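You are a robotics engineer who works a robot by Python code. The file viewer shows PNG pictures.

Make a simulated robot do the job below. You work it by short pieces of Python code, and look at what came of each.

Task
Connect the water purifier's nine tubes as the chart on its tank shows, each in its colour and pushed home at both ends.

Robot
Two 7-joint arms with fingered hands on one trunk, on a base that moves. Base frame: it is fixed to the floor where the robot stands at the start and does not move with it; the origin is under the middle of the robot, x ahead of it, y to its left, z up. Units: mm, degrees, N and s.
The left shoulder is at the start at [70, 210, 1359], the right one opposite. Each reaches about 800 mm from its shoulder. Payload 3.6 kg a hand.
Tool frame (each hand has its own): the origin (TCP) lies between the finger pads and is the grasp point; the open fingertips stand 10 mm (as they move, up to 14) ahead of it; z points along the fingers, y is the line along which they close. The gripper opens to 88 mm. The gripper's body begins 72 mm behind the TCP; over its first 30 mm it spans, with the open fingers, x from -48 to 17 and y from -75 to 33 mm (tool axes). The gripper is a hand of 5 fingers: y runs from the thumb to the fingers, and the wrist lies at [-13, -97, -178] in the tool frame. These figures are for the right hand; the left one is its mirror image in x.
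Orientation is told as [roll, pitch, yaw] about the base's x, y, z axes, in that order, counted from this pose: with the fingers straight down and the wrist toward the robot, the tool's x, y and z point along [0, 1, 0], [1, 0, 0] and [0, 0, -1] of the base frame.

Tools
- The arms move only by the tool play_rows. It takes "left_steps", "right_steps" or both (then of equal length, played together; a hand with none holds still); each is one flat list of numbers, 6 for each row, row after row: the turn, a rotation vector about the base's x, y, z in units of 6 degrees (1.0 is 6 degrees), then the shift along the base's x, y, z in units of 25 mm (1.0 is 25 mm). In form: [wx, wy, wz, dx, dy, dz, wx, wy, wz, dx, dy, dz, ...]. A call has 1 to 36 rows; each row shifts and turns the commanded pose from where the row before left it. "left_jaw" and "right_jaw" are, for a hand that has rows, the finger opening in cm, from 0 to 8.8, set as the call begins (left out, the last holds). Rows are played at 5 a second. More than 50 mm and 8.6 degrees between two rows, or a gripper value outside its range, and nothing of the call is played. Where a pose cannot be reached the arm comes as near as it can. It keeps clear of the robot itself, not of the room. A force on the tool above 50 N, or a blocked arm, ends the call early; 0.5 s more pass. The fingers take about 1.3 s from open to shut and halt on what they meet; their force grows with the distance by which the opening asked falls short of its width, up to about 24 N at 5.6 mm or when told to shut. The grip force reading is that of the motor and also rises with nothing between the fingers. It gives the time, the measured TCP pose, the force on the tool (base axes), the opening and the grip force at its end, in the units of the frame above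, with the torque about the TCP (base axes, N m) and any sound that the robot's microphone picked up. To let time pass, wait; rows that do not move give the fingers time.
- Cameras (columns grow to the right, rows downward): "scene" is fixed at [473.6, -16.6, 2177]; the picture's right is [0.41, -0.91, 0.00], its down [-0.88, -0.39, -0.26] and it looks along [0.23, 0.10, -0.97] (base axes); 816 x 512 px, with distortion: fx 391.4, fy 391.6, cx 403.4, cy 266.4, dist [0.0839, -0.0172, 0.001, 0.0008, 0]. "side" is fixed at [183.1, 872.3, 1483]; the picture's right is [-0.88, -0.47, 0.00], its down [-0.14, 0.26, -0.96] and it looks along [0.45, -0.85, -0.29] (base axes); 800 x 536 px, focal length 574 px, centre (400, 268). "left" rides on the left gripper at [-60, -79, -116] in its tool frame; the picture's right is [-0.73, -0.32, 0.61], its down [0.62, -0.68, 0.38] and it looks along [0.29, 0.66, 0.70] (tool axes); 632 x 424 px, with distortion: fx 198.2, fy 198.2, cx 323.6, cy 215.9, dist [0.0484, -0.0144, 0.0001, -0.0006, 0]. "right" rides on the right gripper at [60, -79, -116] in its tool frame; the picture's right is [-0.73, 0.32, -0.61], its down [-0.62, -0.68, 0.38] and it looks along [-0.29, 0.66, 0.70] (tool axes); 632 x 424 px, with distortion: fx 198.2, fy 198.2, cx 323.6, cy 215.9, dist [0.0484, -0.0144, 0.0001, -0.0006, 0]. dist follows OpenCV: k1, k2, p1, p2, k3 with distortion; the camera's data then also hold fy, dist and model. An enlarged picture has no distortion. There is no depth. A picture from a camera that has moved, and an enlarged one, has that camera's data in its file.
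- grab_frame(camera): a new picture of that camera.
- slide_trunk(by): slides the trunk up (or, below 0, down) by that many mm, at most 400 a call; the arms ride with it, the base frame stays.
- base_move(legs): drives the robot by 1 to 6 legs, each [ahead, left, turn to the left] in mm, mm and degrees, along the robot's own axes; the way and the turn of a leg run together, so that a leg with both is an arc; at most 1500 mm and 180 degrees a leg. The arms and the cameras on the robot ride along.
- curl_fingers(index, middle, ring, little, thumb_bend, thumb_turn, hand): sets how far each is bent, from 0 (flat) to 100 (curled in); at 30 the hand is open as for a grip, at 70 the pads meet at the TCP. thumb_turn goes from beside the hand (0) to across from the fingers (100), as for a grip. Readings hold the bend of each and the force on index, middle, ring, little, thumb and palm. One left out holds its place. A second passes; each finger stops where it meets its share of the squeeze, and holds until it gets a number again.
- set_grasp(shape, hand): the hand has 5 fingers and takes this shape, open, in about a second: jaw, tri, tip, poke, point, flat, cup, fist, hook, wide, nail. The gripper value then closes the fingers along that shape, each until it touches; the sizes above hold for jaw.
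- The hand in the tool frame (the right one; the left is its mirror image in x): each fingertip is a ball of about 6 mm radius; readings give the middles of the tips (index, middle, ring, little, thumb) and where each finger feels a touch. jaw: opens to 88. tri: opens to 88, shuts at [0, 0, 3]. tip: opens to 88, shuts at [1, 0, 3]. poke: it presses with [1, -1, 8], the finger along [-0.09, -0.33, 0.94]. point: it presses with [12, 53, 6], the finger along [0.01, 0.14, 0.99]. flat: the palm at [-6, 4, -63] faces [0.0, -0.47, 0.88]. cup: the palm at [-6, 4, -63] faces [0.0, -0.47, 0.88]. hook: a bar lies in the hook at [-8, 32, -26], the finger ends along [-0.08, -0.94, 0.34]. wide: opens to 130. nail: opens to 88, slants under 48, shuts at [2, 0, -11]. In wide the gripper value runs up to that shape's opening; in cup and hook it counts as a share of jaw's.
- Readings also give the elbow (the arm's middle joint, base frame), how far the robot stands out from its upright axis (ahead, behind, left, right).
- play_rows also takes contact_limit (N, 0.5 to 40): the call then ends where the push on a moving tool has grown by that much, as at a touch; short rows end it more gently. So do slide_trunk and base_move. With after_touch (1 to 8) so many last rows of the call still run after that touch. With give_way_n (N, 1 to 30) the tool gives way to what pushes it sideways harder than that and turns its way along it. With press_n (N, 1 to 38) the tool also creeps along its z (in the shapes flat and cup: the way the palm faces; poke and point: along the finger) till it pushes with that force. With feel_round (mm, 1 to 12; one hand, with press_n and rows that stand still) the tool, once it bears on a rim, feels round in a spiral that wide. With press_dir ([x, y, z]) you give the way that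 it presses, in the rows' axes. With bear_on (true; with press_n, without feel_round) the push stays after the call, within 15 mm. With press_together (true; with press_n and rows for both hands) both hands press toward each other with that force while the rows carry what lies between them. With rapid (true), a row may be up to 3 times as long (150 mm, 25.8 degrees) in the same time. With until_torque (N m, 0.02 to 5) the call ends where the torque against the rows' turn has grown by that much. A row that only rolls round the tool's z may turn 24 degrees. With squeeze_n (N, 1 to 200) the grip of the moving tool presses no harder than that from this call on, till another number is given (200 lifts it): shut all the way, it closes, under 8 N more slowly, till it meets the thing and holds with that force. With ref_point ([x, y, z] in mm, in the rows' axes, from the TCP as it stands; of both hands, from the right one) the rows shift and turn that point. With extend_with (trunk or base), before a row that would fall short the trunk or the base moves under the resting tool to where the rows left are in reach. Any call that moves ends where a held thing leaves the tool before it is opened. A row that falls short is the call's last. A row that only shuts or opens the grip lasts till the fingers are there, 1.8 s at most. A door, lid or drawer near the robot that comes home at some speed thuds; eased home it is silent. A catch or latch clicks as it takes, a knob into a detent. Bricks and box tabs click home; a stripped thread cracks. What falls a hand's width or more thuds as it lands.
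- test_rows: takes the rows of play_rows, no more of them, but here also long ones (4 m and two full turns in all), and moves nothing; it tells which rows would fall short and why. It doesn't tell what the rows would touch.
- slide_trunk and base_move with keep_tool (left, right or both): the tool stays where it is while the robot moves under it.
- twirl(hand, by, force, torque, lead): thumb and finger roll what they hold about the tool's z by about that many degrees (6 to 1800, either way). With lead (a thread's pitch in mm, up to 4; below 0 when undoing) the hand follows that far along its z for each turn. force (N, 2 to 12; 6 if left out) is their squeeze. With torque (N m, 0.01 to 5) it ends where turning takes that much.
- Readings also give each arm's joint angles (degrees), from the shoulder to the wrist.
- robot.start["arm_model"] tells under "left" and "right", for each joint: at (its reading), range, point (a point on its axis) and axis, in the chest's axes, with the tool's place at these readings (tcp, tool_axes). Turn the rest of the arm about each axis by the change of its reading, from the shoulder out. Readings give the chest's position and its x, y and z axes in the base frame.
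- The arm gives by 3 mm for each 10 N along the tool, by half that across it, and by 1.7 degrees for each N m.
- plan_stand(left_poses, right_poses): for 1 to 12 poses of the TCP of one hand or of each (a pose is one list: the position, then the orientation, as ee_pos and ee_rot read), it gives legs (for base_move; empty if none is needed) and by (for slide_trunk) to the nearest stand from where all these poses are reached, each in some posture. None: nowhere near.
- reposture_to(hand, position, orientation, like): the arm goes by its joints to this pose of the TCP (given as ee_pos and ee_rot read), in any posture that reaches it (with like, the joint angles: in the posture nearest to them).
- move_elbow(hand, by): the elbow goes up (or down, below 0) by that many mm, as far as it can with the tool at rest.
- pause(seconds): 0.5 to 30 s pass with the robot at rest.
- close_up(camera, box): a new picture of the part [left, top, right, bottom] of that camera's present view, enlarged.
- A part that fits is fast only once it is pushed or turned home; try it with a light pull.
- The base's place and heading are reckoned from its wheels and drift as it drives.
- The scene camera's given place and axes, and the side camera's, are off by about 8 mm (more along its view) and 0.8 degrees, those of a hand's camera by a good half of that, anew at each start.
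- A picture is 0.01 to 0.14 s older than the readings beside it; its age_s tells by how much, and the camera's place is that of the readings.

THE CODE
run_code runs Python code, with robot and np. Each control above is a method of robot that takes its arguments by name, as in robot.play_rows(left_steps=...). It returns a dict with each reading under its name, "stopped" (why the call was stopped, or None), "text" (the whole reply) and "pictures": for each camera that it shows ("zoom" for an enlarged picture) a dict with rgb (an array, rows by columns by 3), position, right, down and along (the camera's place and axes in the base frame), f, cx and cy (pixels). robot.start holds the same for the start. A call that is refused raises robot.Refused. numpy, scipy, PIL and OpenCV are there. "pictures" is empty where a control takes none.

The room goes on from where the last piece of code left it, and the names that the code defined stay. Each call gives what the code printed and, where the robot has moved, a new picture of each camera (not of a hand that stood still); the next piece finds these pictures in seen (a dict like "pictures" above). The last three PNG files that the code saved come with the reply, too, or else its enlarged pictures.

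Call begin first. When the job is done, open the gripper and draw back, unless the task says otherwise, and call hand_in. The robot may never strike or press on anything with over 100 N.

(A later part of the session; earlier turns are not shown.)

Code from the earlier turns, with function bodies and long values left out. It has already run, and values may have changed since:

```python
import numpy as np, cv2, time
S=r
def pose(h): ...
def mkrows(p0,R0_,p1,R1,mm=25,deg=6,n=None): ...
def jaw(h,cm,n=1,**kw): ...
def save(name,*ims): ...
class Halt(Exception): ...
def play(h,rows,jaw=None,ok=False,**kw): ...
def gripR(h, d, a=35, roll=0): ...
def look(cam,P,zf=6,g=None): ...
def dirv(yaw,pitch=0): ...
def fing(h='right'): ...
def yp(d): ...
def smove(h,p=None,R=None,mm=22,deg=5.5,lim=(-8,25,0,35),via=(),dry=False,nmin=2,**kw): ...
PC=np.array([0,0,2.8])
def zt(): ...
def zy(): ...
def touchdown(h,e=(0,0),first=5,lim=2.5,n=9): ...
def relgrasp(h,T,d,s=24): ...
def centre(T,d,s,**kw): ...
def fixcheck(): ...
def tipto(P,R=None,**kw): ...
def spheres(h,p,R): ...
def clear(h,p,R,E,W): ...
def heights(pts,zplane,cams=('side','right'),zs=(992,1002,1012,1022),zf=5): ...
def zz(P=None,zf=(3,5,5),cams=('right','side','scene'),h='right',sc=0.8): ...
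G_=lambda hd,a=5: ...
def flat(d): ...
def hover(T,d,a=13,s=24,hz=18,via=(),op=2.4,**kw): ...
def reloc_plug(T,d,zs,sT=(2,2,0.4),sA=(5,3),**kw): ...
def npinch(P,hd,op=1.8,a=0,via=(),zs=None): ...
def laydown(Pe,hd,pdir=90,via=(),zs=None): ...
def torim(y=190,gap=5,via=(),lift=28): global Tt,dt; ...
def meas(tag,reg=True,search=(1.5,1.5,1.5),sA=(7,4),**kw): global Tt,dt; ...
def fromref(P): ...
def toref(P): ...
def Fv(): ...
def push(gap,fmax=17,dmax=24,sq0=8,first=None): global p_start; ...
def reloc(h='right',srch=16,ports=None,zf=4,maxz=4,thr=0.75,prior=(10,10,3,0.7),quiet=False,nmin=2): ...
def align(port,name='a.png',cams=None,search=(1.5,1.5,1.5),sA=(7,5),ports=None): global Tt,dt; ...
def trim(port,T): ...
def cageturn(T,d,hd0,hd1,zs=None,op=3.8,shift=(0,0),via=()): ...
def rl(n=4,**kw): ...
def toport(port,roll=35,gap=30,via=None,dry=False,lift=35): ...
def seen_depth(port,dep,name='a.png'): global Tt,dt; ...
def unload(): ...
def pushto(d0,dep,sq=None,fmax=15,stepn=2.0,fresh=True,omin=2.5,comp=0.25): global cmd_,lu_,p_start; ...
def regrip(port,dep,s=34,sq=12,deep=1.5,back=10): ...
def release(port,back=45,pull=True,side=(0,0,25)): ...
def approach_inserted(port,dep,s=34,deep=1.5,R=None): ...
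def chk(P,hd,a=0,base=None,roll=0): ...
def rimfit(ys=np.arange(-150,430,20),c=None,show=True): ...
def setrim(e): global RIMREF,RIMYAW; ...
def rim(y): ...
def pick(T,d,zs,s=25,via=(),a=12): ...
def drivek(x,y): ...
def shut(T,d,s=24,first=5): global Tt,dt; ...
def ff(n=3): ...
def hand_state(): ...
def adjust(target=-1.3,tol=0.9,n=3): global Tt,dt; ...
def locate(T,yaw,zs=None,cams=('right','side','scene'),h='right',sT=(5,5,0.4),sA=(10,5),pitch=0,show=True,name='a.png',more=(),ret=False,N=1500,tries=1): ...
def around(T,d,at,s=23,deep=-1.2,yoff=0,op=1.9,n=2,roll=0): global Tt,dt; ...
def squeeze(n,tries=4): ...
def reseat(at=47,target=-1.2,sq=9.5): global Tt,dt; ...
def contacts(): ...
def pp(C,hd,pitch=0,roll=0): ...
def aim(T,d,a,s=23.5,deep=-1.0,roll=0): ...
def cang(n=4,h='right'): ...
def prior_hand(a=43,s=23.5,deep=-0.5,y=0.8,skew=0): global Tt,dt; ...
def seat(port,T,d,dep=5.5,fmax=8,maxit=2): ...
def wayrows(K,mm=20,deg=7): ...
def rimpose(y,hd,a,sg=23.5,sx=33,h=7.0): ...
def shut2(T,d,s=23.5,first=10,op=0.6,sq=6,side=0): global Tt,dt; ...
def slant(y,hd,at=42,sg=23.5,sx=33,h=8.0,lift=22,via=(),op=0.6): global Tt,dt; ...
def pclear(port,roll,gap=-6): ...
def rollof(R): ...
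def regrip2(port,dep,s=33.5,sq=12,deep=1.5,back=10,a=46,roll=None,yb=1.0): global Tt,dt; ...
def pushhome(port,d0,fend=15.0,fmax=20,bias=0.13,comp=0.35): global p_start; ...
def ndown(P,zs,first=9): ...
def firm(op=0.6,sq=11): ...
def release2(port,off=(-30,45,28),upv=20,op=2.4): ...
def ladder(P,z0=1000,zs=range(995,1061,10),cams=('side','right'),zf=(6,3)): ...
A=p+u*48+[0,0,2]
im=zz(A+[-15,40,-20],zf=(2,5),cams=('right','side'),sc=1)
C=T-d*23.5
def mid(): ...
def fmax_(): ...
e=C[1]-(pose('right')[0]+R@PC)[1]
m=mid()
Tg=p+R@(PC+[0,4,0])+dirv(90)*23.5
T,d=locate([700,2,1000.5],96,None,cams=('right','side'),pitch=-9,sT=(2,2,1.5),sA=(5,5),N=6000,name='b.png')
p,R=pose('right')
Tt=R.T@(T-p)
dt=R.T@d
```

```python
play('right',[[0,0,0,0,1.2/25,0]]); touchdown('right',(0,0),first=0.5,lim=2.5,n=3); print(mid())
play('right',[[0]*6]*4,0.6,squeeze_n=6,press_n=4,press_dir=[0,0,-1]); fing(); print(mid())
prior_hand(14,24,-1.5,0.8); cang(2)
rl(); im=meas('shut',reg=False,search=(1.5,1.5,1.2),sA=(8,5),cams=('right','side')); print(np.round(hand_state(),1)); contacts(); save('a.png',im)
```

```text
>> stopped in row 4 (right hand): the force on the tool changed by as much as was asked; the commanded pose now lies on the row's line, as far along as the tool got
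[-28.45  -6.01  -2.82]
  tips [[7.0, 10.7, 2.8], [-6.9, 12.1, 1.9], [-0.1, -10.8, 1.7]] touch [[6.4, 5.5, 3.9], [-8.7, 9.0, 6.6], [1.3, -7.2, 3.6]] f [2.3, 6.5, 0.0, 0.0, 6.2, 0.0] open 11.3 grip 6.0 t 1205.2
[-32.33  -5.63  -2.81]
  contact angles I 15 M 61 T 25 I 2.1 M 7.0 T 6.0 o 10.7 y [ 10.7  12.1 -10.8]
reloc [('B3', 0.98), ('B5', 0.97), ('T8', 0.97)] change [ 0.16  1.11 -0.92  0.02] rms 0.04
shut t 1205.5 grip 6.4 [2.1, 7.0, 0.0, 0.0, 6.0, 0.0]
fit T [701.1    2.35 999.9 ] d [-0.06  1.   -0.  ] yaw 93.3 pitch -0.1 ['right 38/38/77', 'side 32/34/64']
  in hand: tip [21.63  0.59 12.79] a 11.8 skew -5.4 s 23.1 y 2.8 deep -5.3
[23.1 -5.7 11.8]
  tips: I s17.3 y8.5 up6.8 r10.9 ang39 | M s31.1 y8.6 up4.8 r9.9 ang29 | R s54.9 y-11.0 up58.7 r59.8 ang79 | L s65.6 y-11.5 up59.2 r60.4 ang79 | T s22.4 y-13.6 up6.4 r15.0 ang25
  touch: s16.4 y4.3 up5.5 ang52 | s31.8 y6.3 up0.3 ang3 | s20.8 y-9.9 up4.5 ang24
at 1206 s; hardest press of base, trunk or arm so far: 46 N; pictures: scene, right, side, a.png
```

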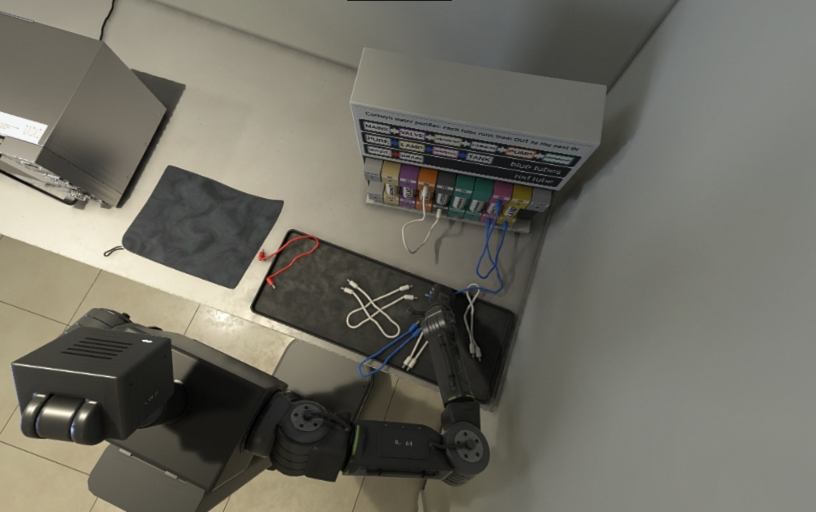

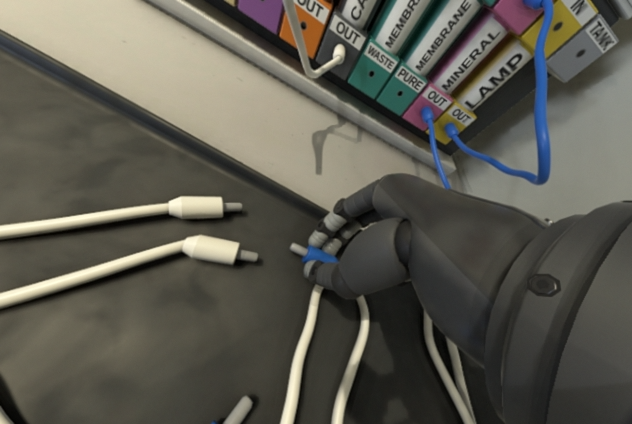

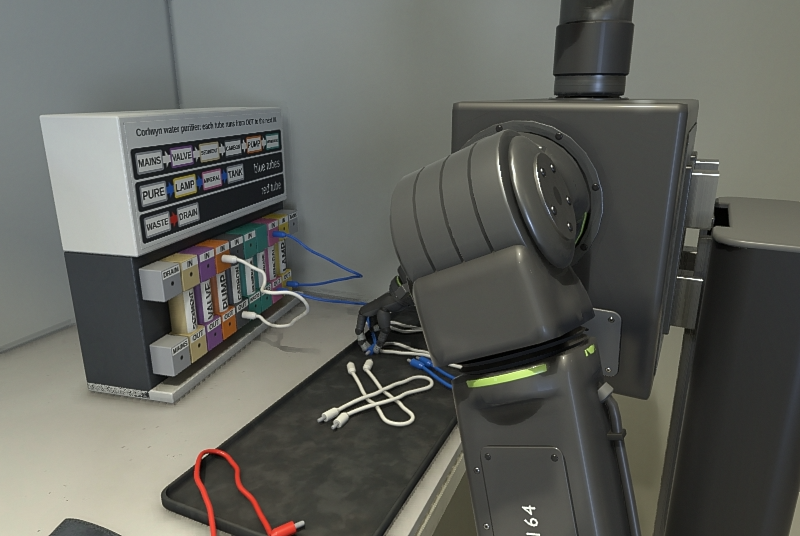

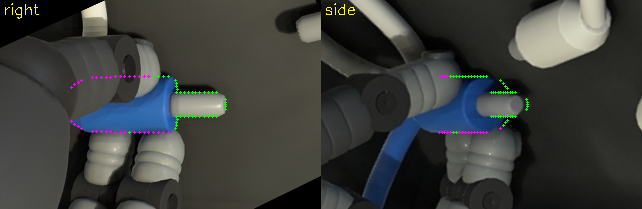

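```python
p,R=pose('right'); play('right',[[0,0,0,0,0,1.5/25]]+[[0]*6]*3,1.7)
p,R=pose('right'); R1=gripR('right',dirv(91),4,-3); p1=p+R@PC-R1@PC+[-1.5,0,0.5]
play('right',mkrows(p,R,p1,R1,n=3)+[[0]*6]); print(ff())
touchdown('right',(0,0),first=0.5,lim=3.5,n=5); fing(); p,R=pose('right'); print([(p+R@np.array(S['right_fingertips'][i]))[2]-zy() for i in (0,1,4)])
play('right',[[0]*6]*4,0.6,squeeze_n=6,press_n=4.5,press_dir=[0,0,-1]); fing()
prior_hand(4,24,-2,0.8); cang(3)
rl(); im=meas('shut',reg=False,search=(1.5,1.5,1.2),sA=(8,5),cams=('right','side')); print(np.round(hand_state(),1)); contacts(); save('a.png',im)
p,R=pose('right'); print([(p+R@np.array(S['right_fingertips'][i]))[2]-zy() for i in (0,1,4)])
```

```text
I 0.0 M 0.0 T 0.1 o 17.1
  >> stopped in row 5 (right hand): the force on the tool changed by as much as was asked; the commanded pose now lies on the row's line, as far along as the tool got
  tips [[7.2, 13.3, 3.2], [-7.2, 14.8, 3.4], [0.0, -15.6, 2.4]] touch [] f [0.0, 0.1, 0.0, 0.0, 0.0, 0.0] open 18.1 grip 0.1 t 1209.3
[np.float64(8.52848956861601), np.float64(7.276886756820659), np.float64(7.298684064284316)]
  tips [[7.0, 10.0, 3.0], [-6.0, 11.0, 2.7], [0.1, -11.8, 1.7]] touch [[6.0, 6.0, 3.3], [-8.8, 8.9, 3.7], [1.0, -8.7, 5.3]] f [2.6, 3.6, 0.0, 0.0, 7.1, 0.0] open 13.8 grip 6.1 t 1211.5
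  contact angles I 1 M 40 T 49 I 2.6 M 3.7 T 7.0 o 13.8 y [ 10.   11.  -11.8]
reloc [('B5', 0.96), ('T8', 0.97)] change [-0.32 -2.49 -0.32 -0.01] rms 0.02
shut t 1212.1 grip 6.1 [2.6, 3.7, 0.0, 0.1, 7.0, 0.0]
fit T [699.01  -0.97 997.75] d [-0.11  0.99 -0.03] yaw 96.3 pitch -1.9 ['right 34/34/77', 'side 25/26/69']
  in hand: tip [19.91 -0.24  9.23] a 5.8 skew -5.5 s 20.4 y 1.7 deep -4.4
[20.4 -4.7  5.8]
  tips: I s14.4 y8.9 up4.9 r10.2 ang29 | M s27.4 y8.7 up3.9 r9.5 ang24 | R s46.8 y-9.5 up58.5 r59.3 ang81 | L s57.5 y-10.8 up61.6 r62.5 ang80 | T s19.3 y-13.5 up5.5 r14.5 ang22
  touch: s15.0 y4.3 up5.0 ang49 | s30.0 y5.7 up1.7 ang16 | s18.5 y-9.9 up2.6 ang15
[np.float64(10.208741560853468), np.float64(9.60546858673672), np.float64(9.934037296859287)]
at 1212 s; hardest press of base, trunk or arm so far: 46 N; pictures: scene, right, side, a.png
```

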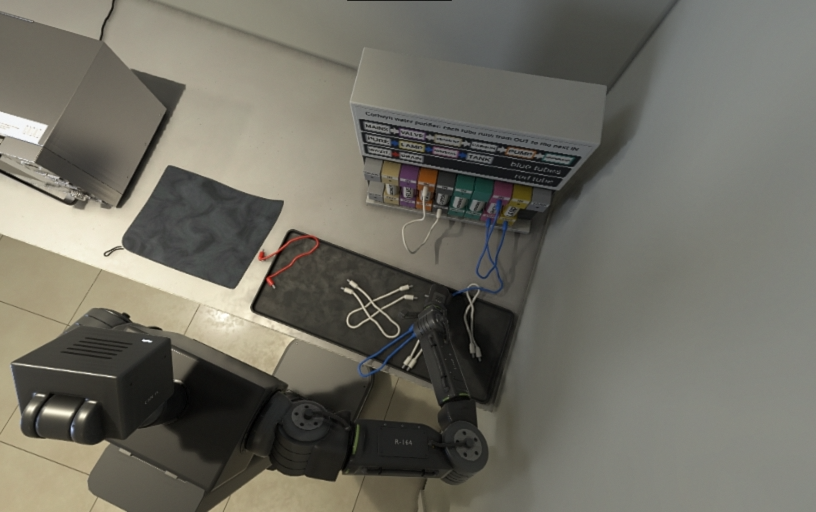

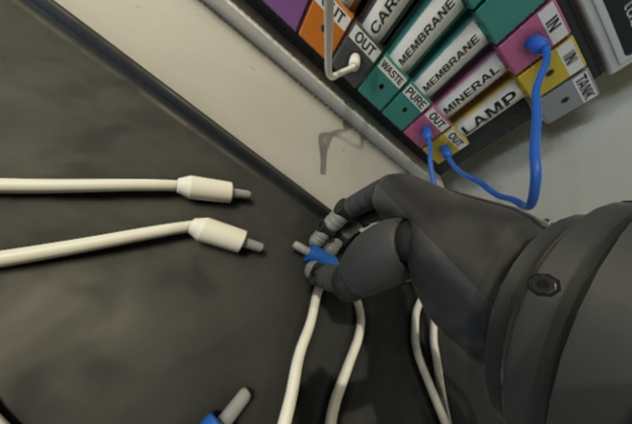

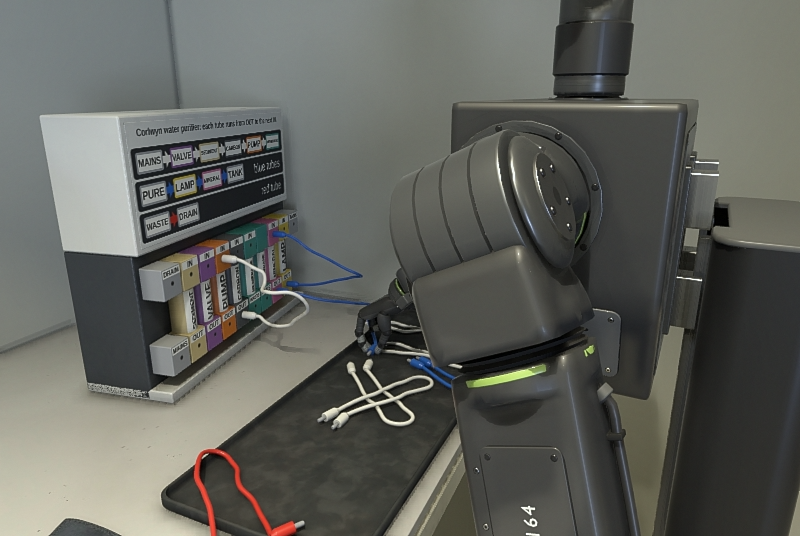

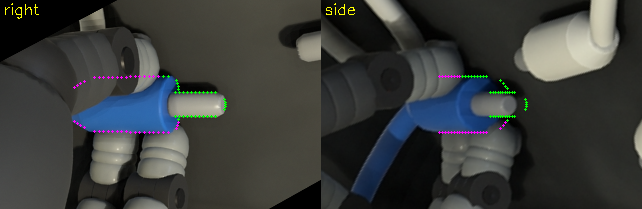

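```python
play('right',[[0,0,0,0,0,1.5/25]]+[[0]*6]*4,1.8); print(ff(),S['right_wrist_force']); rl()
p,R=pose('right'); Tg=p+R@PC+dirv(95)*19; Tg[2]=zy()+7.5
T,d=locate(Tg,95,None,cams=('right','side'),pitch=0,sT=(3,3,1.5),sA=(6,6),N=8000,name='b.png'); print(relgrasp('right',T,d,23.5),T[2]-zy())
print([(p+R@np.array(S['right_fingertips'][i]))[2]-zy() for i in (0,1,4)])
save('a.png',*zz(T-d*24,zf=(5,6),cams=('right','side'),sc=1))
```

```text
I 0.0 M 0.5 T 1.2 o 18.0 [-0.5, -0.3, 1.5]
reloc [('B5', 0.96), ('B6', 0.97), ('T8', 0.97)] change [-0.04  0.36  0.33  0.  ] rms 0.01
fit T [699.58  -0.79 998.15] d [-0.12  0.99 -0.02] yaw 96.8 pitch -1.3 ['right 41/41/77', 'side 30/34/69']
[-2.57  2.39  3.96] 4.509804093701746
[np.float64(9.85220744638616), np.float64(9.71670808695717), np.float64(8.786353263252067)]
at 1213 s; hardest press of base, trunk or arm so far: 46 N; pictures: scene, right, side, b.png, a.png
```

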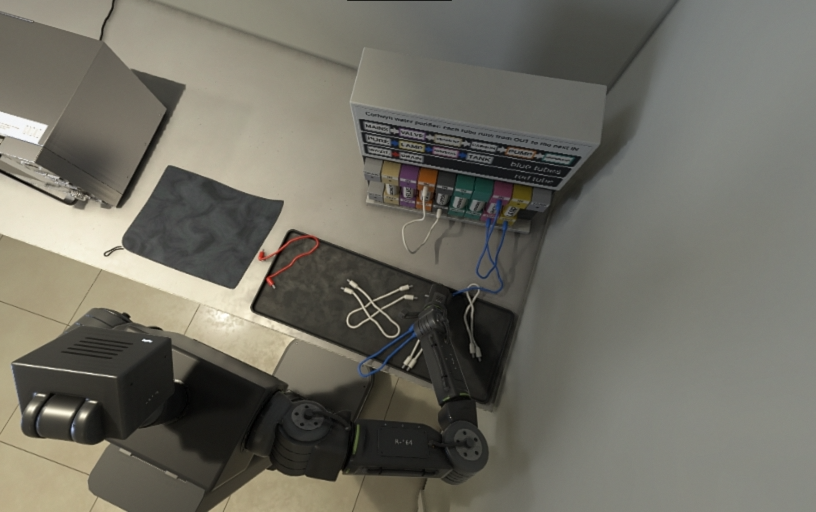

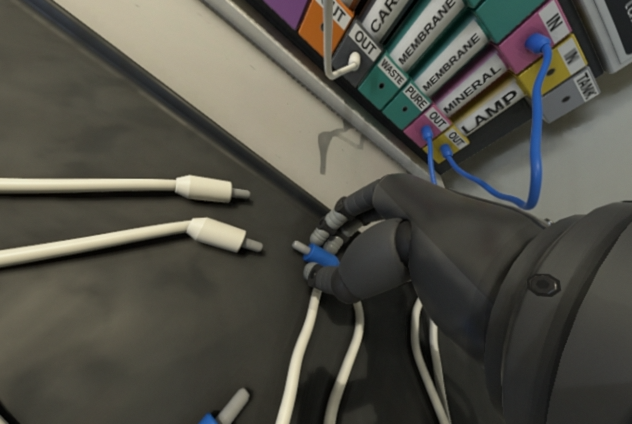

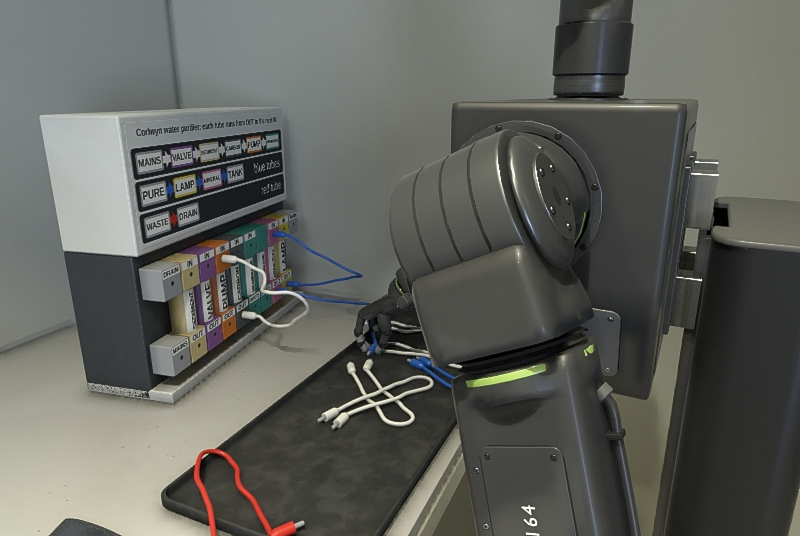

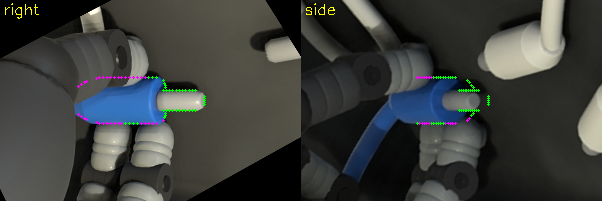

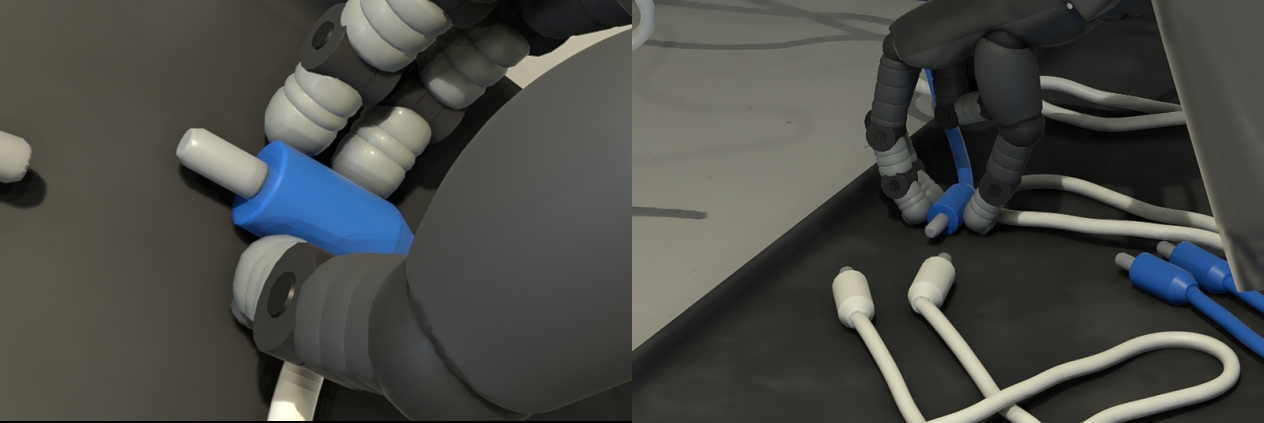

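```python
for yw in (104,):
    Tg=np.array([696.5,-2,zy()+7])
    T,d=locate(Tg,yw,zy(),cams=('right','side'),pitch=0,sT=(1.5,1.5,0.4),sA=(4,1.5),N=6000,name='b.png'); print(relgrasp('right',T,d,23.5),T[2]-zy())
a=look('right',Tg-dirv(100)*20,6); b=look('side',Tg-dirv(100)*20,6); save('a.png',a,b)
```

```text
fit T [ 698.24   -0.36 1000.13] d [-0.12  0.99 -0.01] yaw 96.7 pitch -0.6 ['right 47/47/77', 'side 40/42/69']
[-1.99  1.12  2.23] 6.493456544279525
at 1213 s; hardest press of base, trunk or arm so far: 46 N; pictures: b.png, a.png
```

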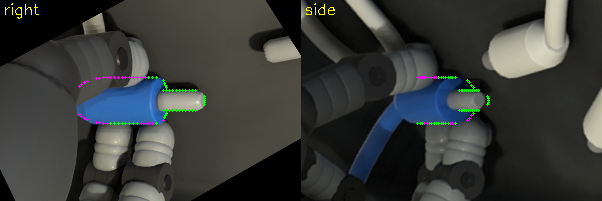

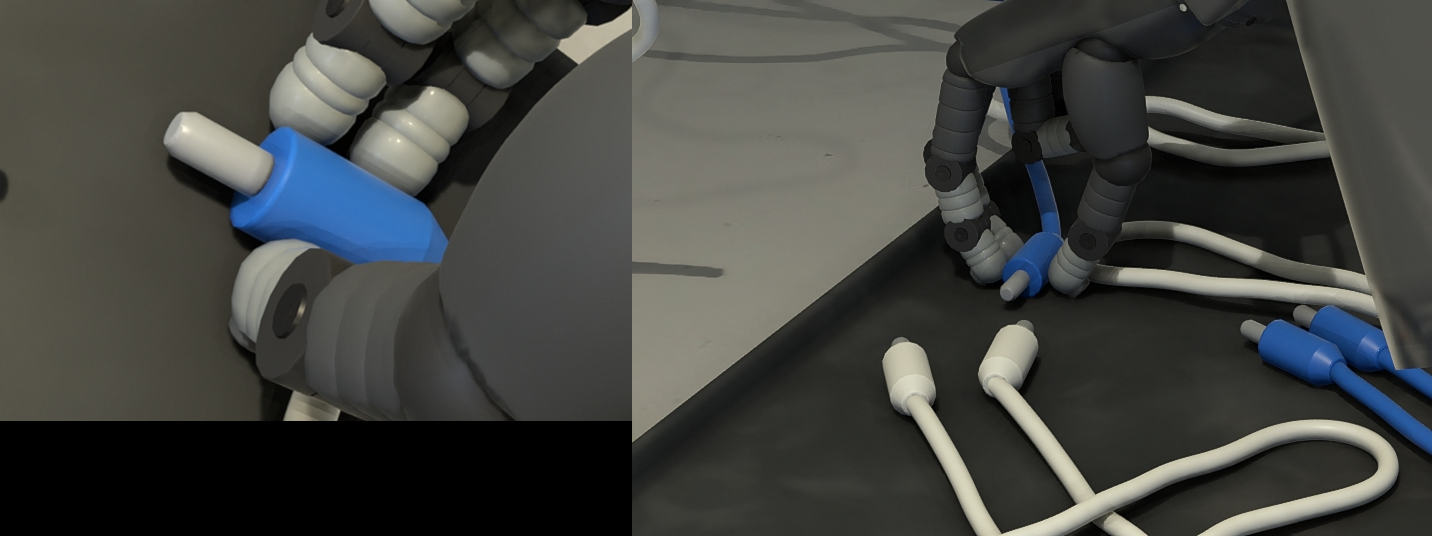

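```python
play('right',[[0,0,0,0.5/25,-3/25,0]]+[[0]*6]*2)
touchdown('right',(0,0),first=0.5,lim=3,n=3); p,R=pose('right'); print(relgrasp('right',T,d,23.5))
play('right',[[0]*6]*4,0.6,squeeze_n=6,press_n=4.5,press_dir=[0,0,-1]); fing()
prior_hand(5,23.5,-2,0.8)
slant(-12,62,lift=20)
A=cang(2)
if S['right_opening']>8 and A[1]<-10: im=firm()
else: im=meas('slant',search=(1.5,1.5,1.2),sA=(10,6)); print(np.round(hand_state(),1)); contacts()
save('a.png',im)
```

```text
>> stopped in row 4 (right hand): the force on the tool changed by as much as was asked; the commanded pose now lies on the row's line, as far along as the tool got
[-0.03  2.26  2.52]
  tips [[7.2, 9.1, 3.0], [-7.7, 10.0, 2.9], [-0.4, -12.1, 2.4]] touch [[6.5, 5.4, 3.5], [-9.3, 7.1, 5.5], [1.5, -10.9, 5.2]] f [2.8, 4.7, 0.1, 0.0, 9.2, 0.0] open 9.8 grip 5.5 t 1217.0
  at rim I 2.8 M 3.6 T 6.4 o 10.6 t 1218.7 [1.85 0.11 0.37]
  turned I 2.0 M 0.6 T 3.9 o 8.7 [-1.4, -0.7, 0.4] [ 0.42 -1.05 -1.72]
  contact angles I -6 M -35 T -7 I 2.0 M 0.5 T 4.2 o 8.7 y [  9.1   9.9 -12.2]
  contact angles I -3 M -35 T 4 I 2.0 M 0.6 T 4.2 o 8.7 y [  9.1   9.9 -12.2]
  contact angles I -7 M -52 T -12 I 4.8 M 1.1 T 6.5 o 9.0 y [10.   7.4 -9.7]
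  contact angles I 5 M -54 T -25 I 5.3 M 1.1 T 6.3 o 8.8 y [ 10.    7.4 -11.5]
reloc [('B3', 0.99), ('B5', 0.95), ('B6', 0.96)] change [ 0.86 -0.23  0.71 -0.06] rms 0.09
firm t 1226.2 grip 7.9 [5.3, 1.1, 0.1, 0.0, 6.3, 0.1]
fit T [ 756.13   16.63 1027.8 ] d [0.3  0.95 0.01] yaw 72.5 pitch 0.3 ['right 29/33/75', 'side 55/58/77', 'scene 42/47/75']
  in hand: tip [19.23 -3.13 14.18] a 41.4 skew -10.8 s 22.2 y 1.0 deep 4.2
[22.2  4.2 41.4]
  tips: I s17.7 y10.0 up1.0 r10.0 ang5 | M s28.7 y5.2 up-8.3 r9.8 ang-58 | R s74.4 y-15.0 up25.0 r29.1 ang59 | L s84.4 y-17.1 up21.8 r27.7 ang52 | T s21.1 y-12.6 up-4.7 r13.4 ang-20
  touch: s17.7 y5.4 up0.8 ang8 | s28.6 y2.6 up-5.2 ang-63 | s21.3 y-7.8 up-2.3 ang-16
at 1226 s; hardest press of base, trunk or arm so far: 46 N; pictures: scene, right, side, a.png
```

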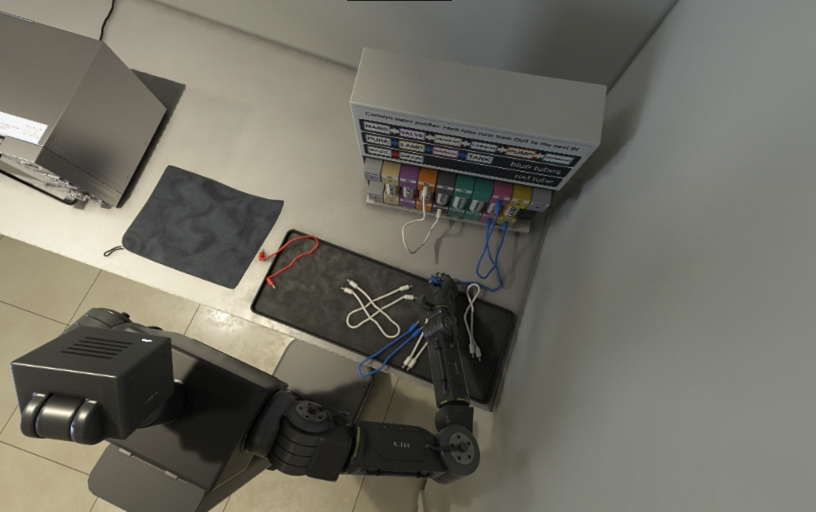

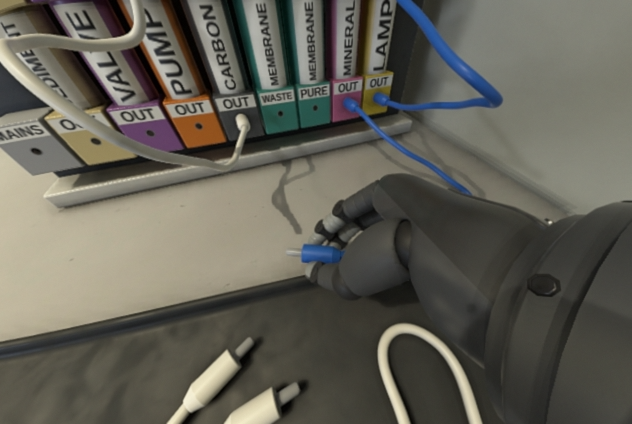

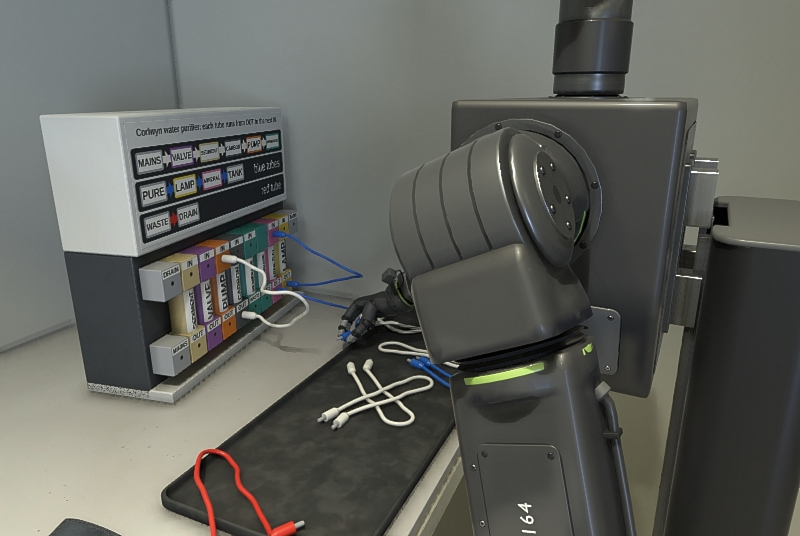

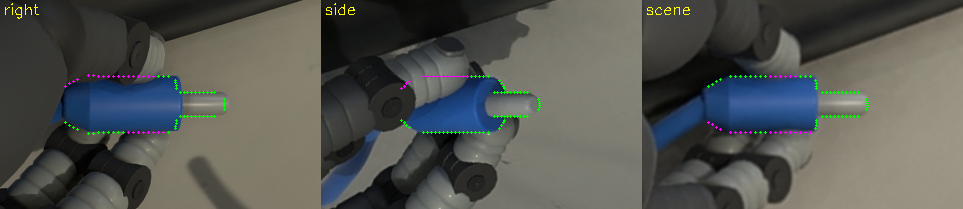

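```python
def regrasp_floor(P,hd,zs,a1=22,a2=9):
    global Tt,dt
    R1=G_(hd,a1); p1=np.array([P[0],P[1],zs+16])-R1@PC; p0,R0_=pose('right')
    smove('right',p1,R1,via=[(np.r_[p1[:2],max(p0[2],p1[2]+8)],G_(hd,(a1+42)/2))],mm=14); touchdown('right',(0,0),first=3,lim=2.5,n=5); print(ff())
    play('right',[[0,0,0,0,0,1/25]]+[[0]*6]*3,1.85); p,R=pose('right'); R2=gripR('right',dirv(hd),a2,-2); p2=p+R@PC-R2@PC+[0,0,-0.5]
    play('right',mkrows(p,R,p2,R2,n=3)+[[0]*6]*2); rl(); p,R=pose('right')
    Tg=p+R@(PC+[0,2,0])+dirv(hd)*23; Tg[2]=zs+7
    T,d=locate(Tg,hd,zs,sT=(3,3,0.4),sA=(10,1.5),N=6000,name='b.png'); print(relgrasp('right',T,d,23.5)); return T,d
T,d=regrasp_floor((788,-8),80,zt())
save('a.png',*zz(T-d*24,zf=(4,6,6)))
```

```text
>> stopped in row 6 (right hand): the force on the tool changed by as much as was asked; the commanded pose now lies on the row's line, as far along as the tool got
I 2.6 M 1.8 T 2.8 o 5.3
reloc [('B3', 0.98), ('B6', 0.96), ('T8', 0.97)] change [-0.86  1.34 -0.37  0.04] rms 0.04
fit T [787.92  21.09 995.84] d [-0.08  1.   -0.  ] yaw 94.7 pitch -0.0 ['right 61/64/77', 'side 66/66/69', 'scene 24/29/77']
[ 5.67 -0.2   5.33]
at 1233 s; hardest press of base, trunk or arm so far: 46 N; pictures: scene, right, side, b.png, a.png
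```

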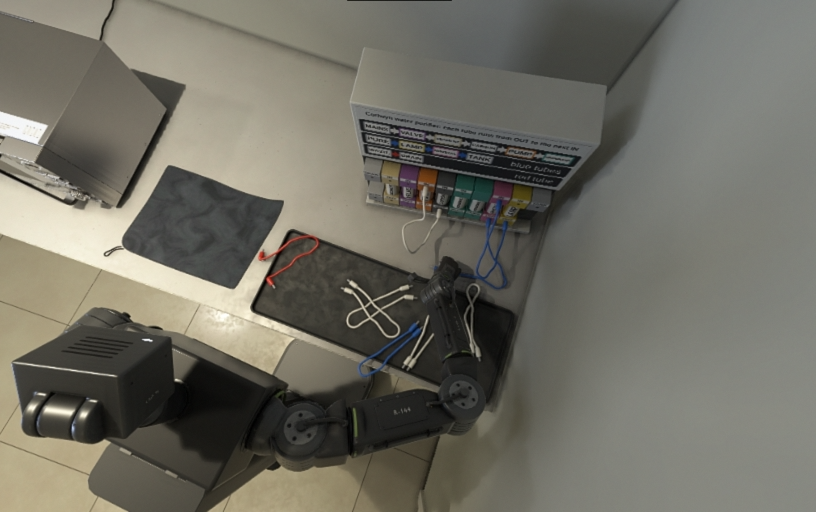

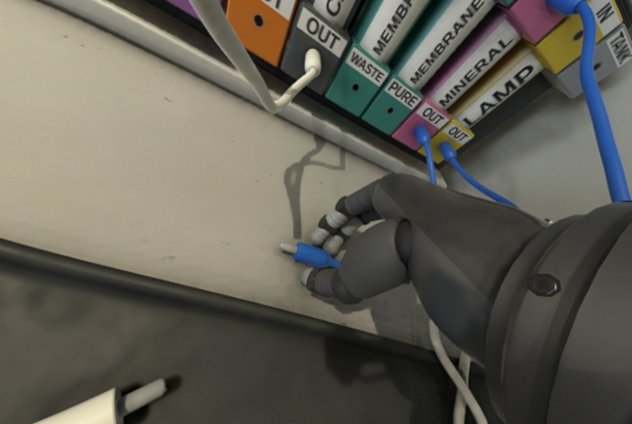

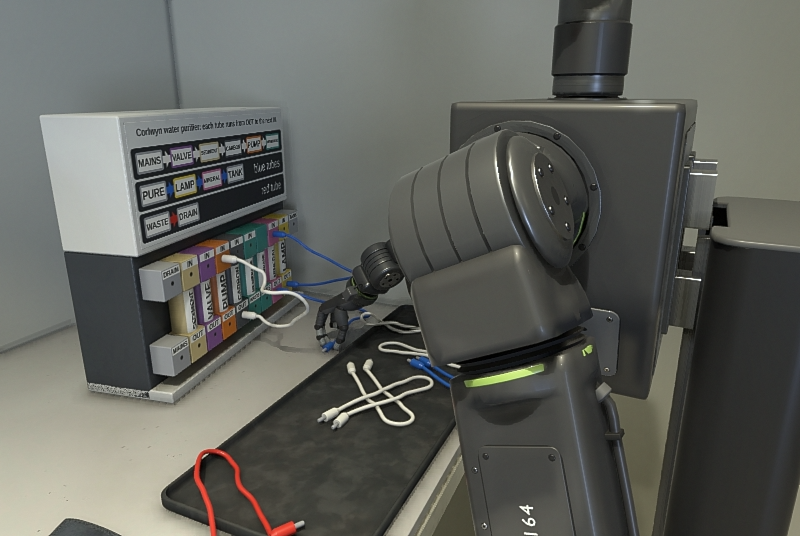

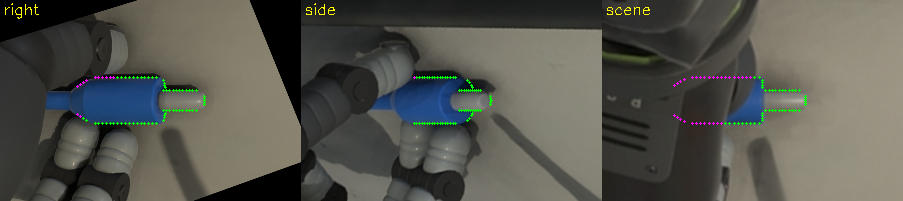

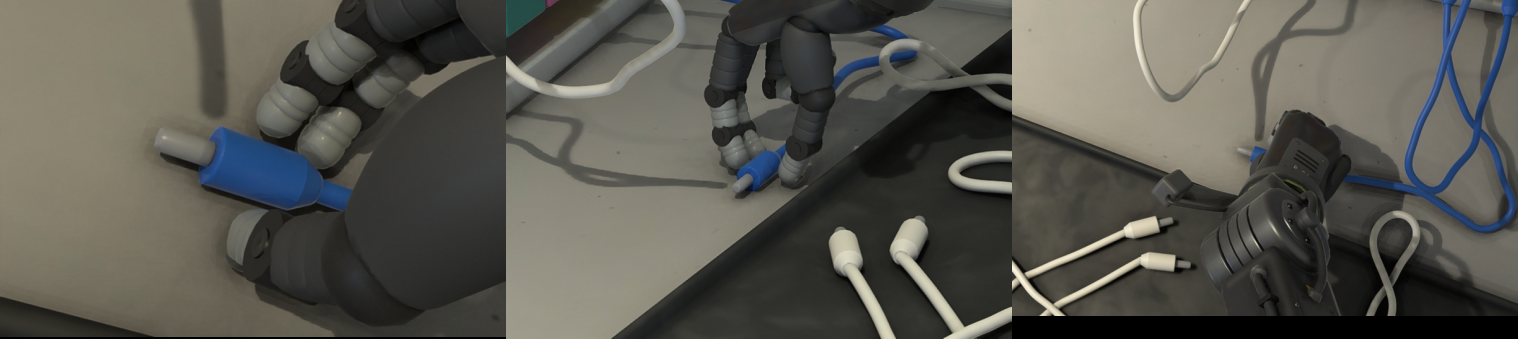

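```python
def shut3(T,d,s=23.5,first=10,op=0.6,sq=6,side=0,hmax=3.9):
    global Tt,dt
    p,R=pose('right'); C=T-d*s; e=C+R[:,1]*side-(p+R@PC)
    touchdown('right',e[:2],first=first,lim=2.5); p,R=pose('right'); h=(p+R@PC)[2]-C[2]
    if h>hmax: touchdown('right',(0,0),first=0.5,lim=3.5,n=4); p,R=pose('right'); h=(p+R@PC)[2]-C[2]
    print('  rel at touch',relgrasp('right',T,d,s),'PCz-Cz %.1f'%h)
    if h>hmax: raise Halt('hand stands too high')
    play('right',[[0]*6]*4,op,squeeze_n=sq,press_n=4.5,press_dir=[0,0,-1]); fing()
    if S['right_opening']<8: raise Halt('poor grip')
    p,R=pose('right'); Tt=R.T@(T-p); dt=R.T@d; Tt[1]=0.8+dt[1]*s
def adjust(at=41,n=3,cams=None):
    global Tt,dt
    ims=[]
    for k in range(n):
        ims.append(meas('slant',search=(1.3,1.3,1.2),sA=(9,7),cams=cams)); s_,dp,a_=hand_state(); A=cang(3); f=S['right_finger forces']
        p,R=pose('right'); print('  state',np.round([s_,dp,a_],1),'plug',np.round(yp(R@dt),1),'centre-rim',p+R@(Tt-dt*24)-rim((p+R@(Tt-dt*24))[1]))
        if a_>at-5 or dp>0.3 or k==n-1: break
        dz=float(np.clip((at-a_)*0.16,0.6,1.8)); play('right',[[0,0,0,0,0,-dz/25]]+[[0]*6]*2); prior_hand(a_+dz/0.17,s_,dp,1.0,np.degrees(np.arcsin(dt[1])))
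    return np.vstack(ims)
p,R=pose('right'); R1=gripR('right',dirv(91),9,-2); C=T-d*23.5; p1=C-R1@PC; p1[2]=p[2]+0.5; p1+=R1[:,1]*-0.5
play('right',mkrows(p,R,p1,R1,n=4)+[[0]*6]*2); T,d=reloc_plug(T,d,zt(),sT=(2,2,0.4),sA=(5,1),name='b.png')
shut3(T,d,first=1)
slant(-15,54,h=10.5,lift=24); prior_hand(34,23.5,-1.5,1.0,-5); save('a.png',adjust())
```

```text
fit T [789.87  21.86 995.19] d [-0.07  1.   -0.  ] yaw 94.0 pitch -0.2 ['right 29/53/77', 'side 49/55/69', 'scene 20/24/77']
  >> stopped in row 4 (right hand): the force on the tool changed by as much as was asked; the commanded pose now lies on the row's line, as far along as the tool got
  >> stopped in row 5 (right hand): the force on the tool changed by as much as was asked; the commanded pose now lies on the row's line, as far along as the tool got
  rel at touch [ 0.9  -2.03  2.08] PCz-Cz 2.0
  tips [[7.6, 11.1, 3.2], [-8.5, 12.7, 2.3], [-0.4, -11.1, 2.3]] touch [[7.0, 7.1, 4.5], [-9.6, 9.2, 5.9], [0.1, -7.7, 2.5]] f [2.6, 5.8, 0.1, 0.0, 4.9, 0.0] open 13.4 grip 6.0 t 1238.9
  at rim I 1.6 M 3.6 T 4.6 o 12.6 t 1240.8 [ 0.18 -1.54 -0.14]
  turned I 0.3 M 2.9 T 3.4 o 11.4 [-0.2, -0.7, 1.0] [-1.38 -3.28 -0.56]
  contact angles I 46 M -10 T 10 I 0.4 M 3.0 T 3.7 o 10.4 y [  9.7  12.4 -11.5]
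reloc [('B3', 0.98), ('B5', 0.96), ('B2', 0.94), ('B6', 0.96)] change [ 0.03 -0.87 -0.02 -0.05] rms 0.04
slant t 1243.0 grip 4.8 [0.4, 3.0, 0.0, 0.0, 3.7, 0.0]
fit T [ 761.54   13.28 1011.42] d [ 0.44  0.9  -0.08] yaw 64.0 pitch -4.8 ['right 33/42/73', 'side 44/52/77', 'scene 43/47/75']
  in hand: tip [16.75 -2.36 25.35] a 46.7 skew -9.9 s 27.9 y 2.4 deep -3.3
  contact angles I 40 M -11 T 9 I 0.9 M 2.8 T 3.7 o 10.2 y [ 9.7 12.8 -9.9]
  state [27.9 -3.3 46.7] plug [64.  -4.8] centre-rim [ 8.72 -0.    6.36]
at 1247 s; hardest press of base, trunk or arm so far: 46 N; pictures: scene, right, side, b.png, a.png
```

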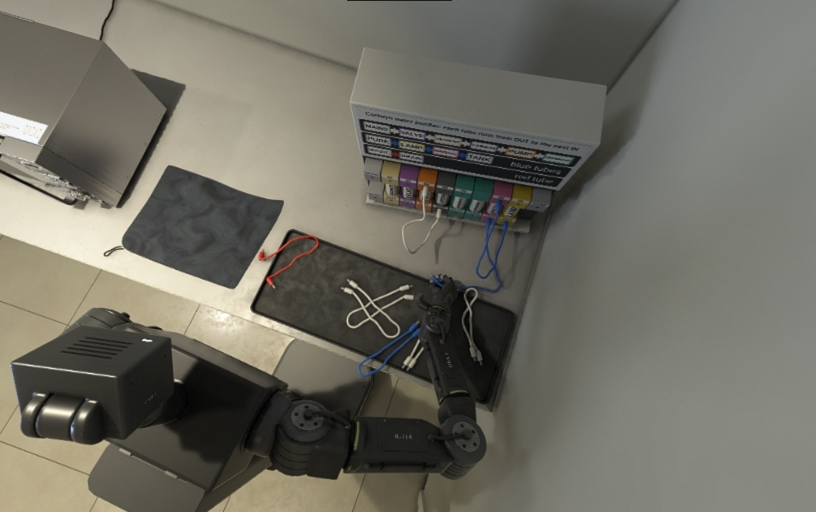

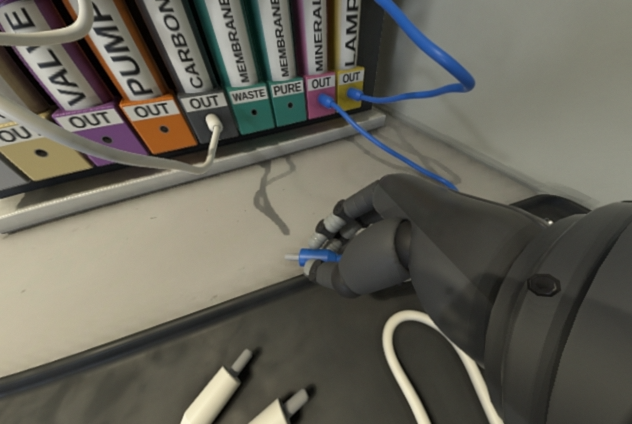

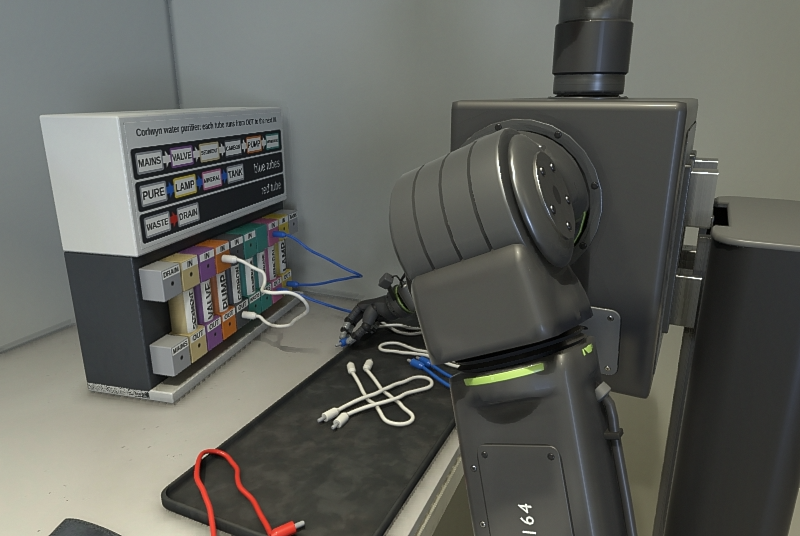

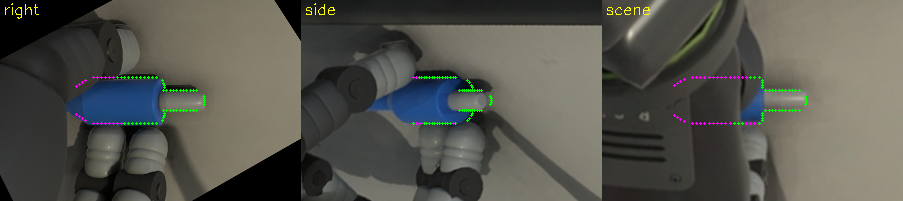

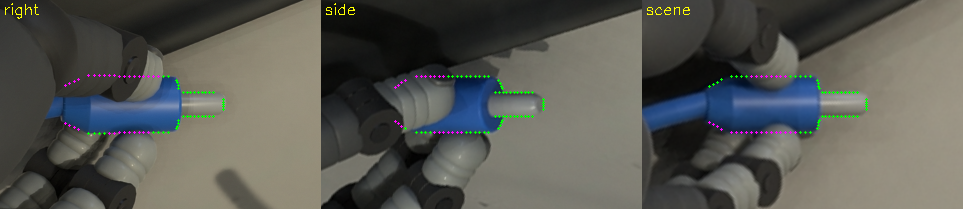

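```python
u=dirv(60); play('right',[[0,0,0,*(-u*1.5/25+[0,0,-1.2/25])]]+[[0]*6]*2); cang(3); print(S['right_wrist_force'])
prior_hand(49,27.5,-2,1.5,-9)
im=firm(); save('a.png',im)
```

```text
contact angles I 37 M -30 T 4 I 2.1 M 2.5 T 3.7 o 10.3 y [ 9.7 12.8 -9.9]
[1.1, 0.8, 3.5]
  contact angles I 52 M -23 T 28 I 4.1 M 5.4 T 8.3 o 6.9 y [ 8.2 11.8 -9.1]
  contact angles I 44 M -20 T 16 I 1.5 M 4.1 T 4.6 o 7.3 y [  8.2  12.6 -10.2]
reloc [('B3', 0.99), ('B5', 0.95), ('B2', 0.97), ('B6', 0.96)] change [ 0.67 -0.75  0.11  0.01] rms 0.02
firm t 1257.1 grip 5.5 [1.5, 4.1, 0.0, 0.1, 4.6, 0.0]
fit T [ 760.27   11.01 1017.94] d [ 0.41  0.9  -0.14] yaw 65.7 pitch -8.3 ['right 28/39/73', 'side 42/50/77', 'scene 33/40/73']
  in hand: tip [14.54 -3.53 25.47] a 50.3 skew -11.5 s 26.9 y 1.8 deep -3.3
[26.9 -3.3 50.3]
  tips: I s23.7 y7.1 up8.5 r11.1 ang50 | M s32.8 y9.8 up-2.6 r10.1 ang-15 | R s80.4 y-18.3 up22.2 r28.8 ang51 | L s89.5 y-20.1 up16.3 r25.8 ang39 | T s25.4 y-12.0 up3.6 r12.5 ang17
  touch: s24.6 y3.4 up5.1 ang56 | s33.0 y6.0 up-2.5 ang-23 | s25.0 y-7.7 up2.4 ang17
at 1257 s; hardest press of base, trunk or arm so far: 46 N; pictures: scene, right, side, a.png
```

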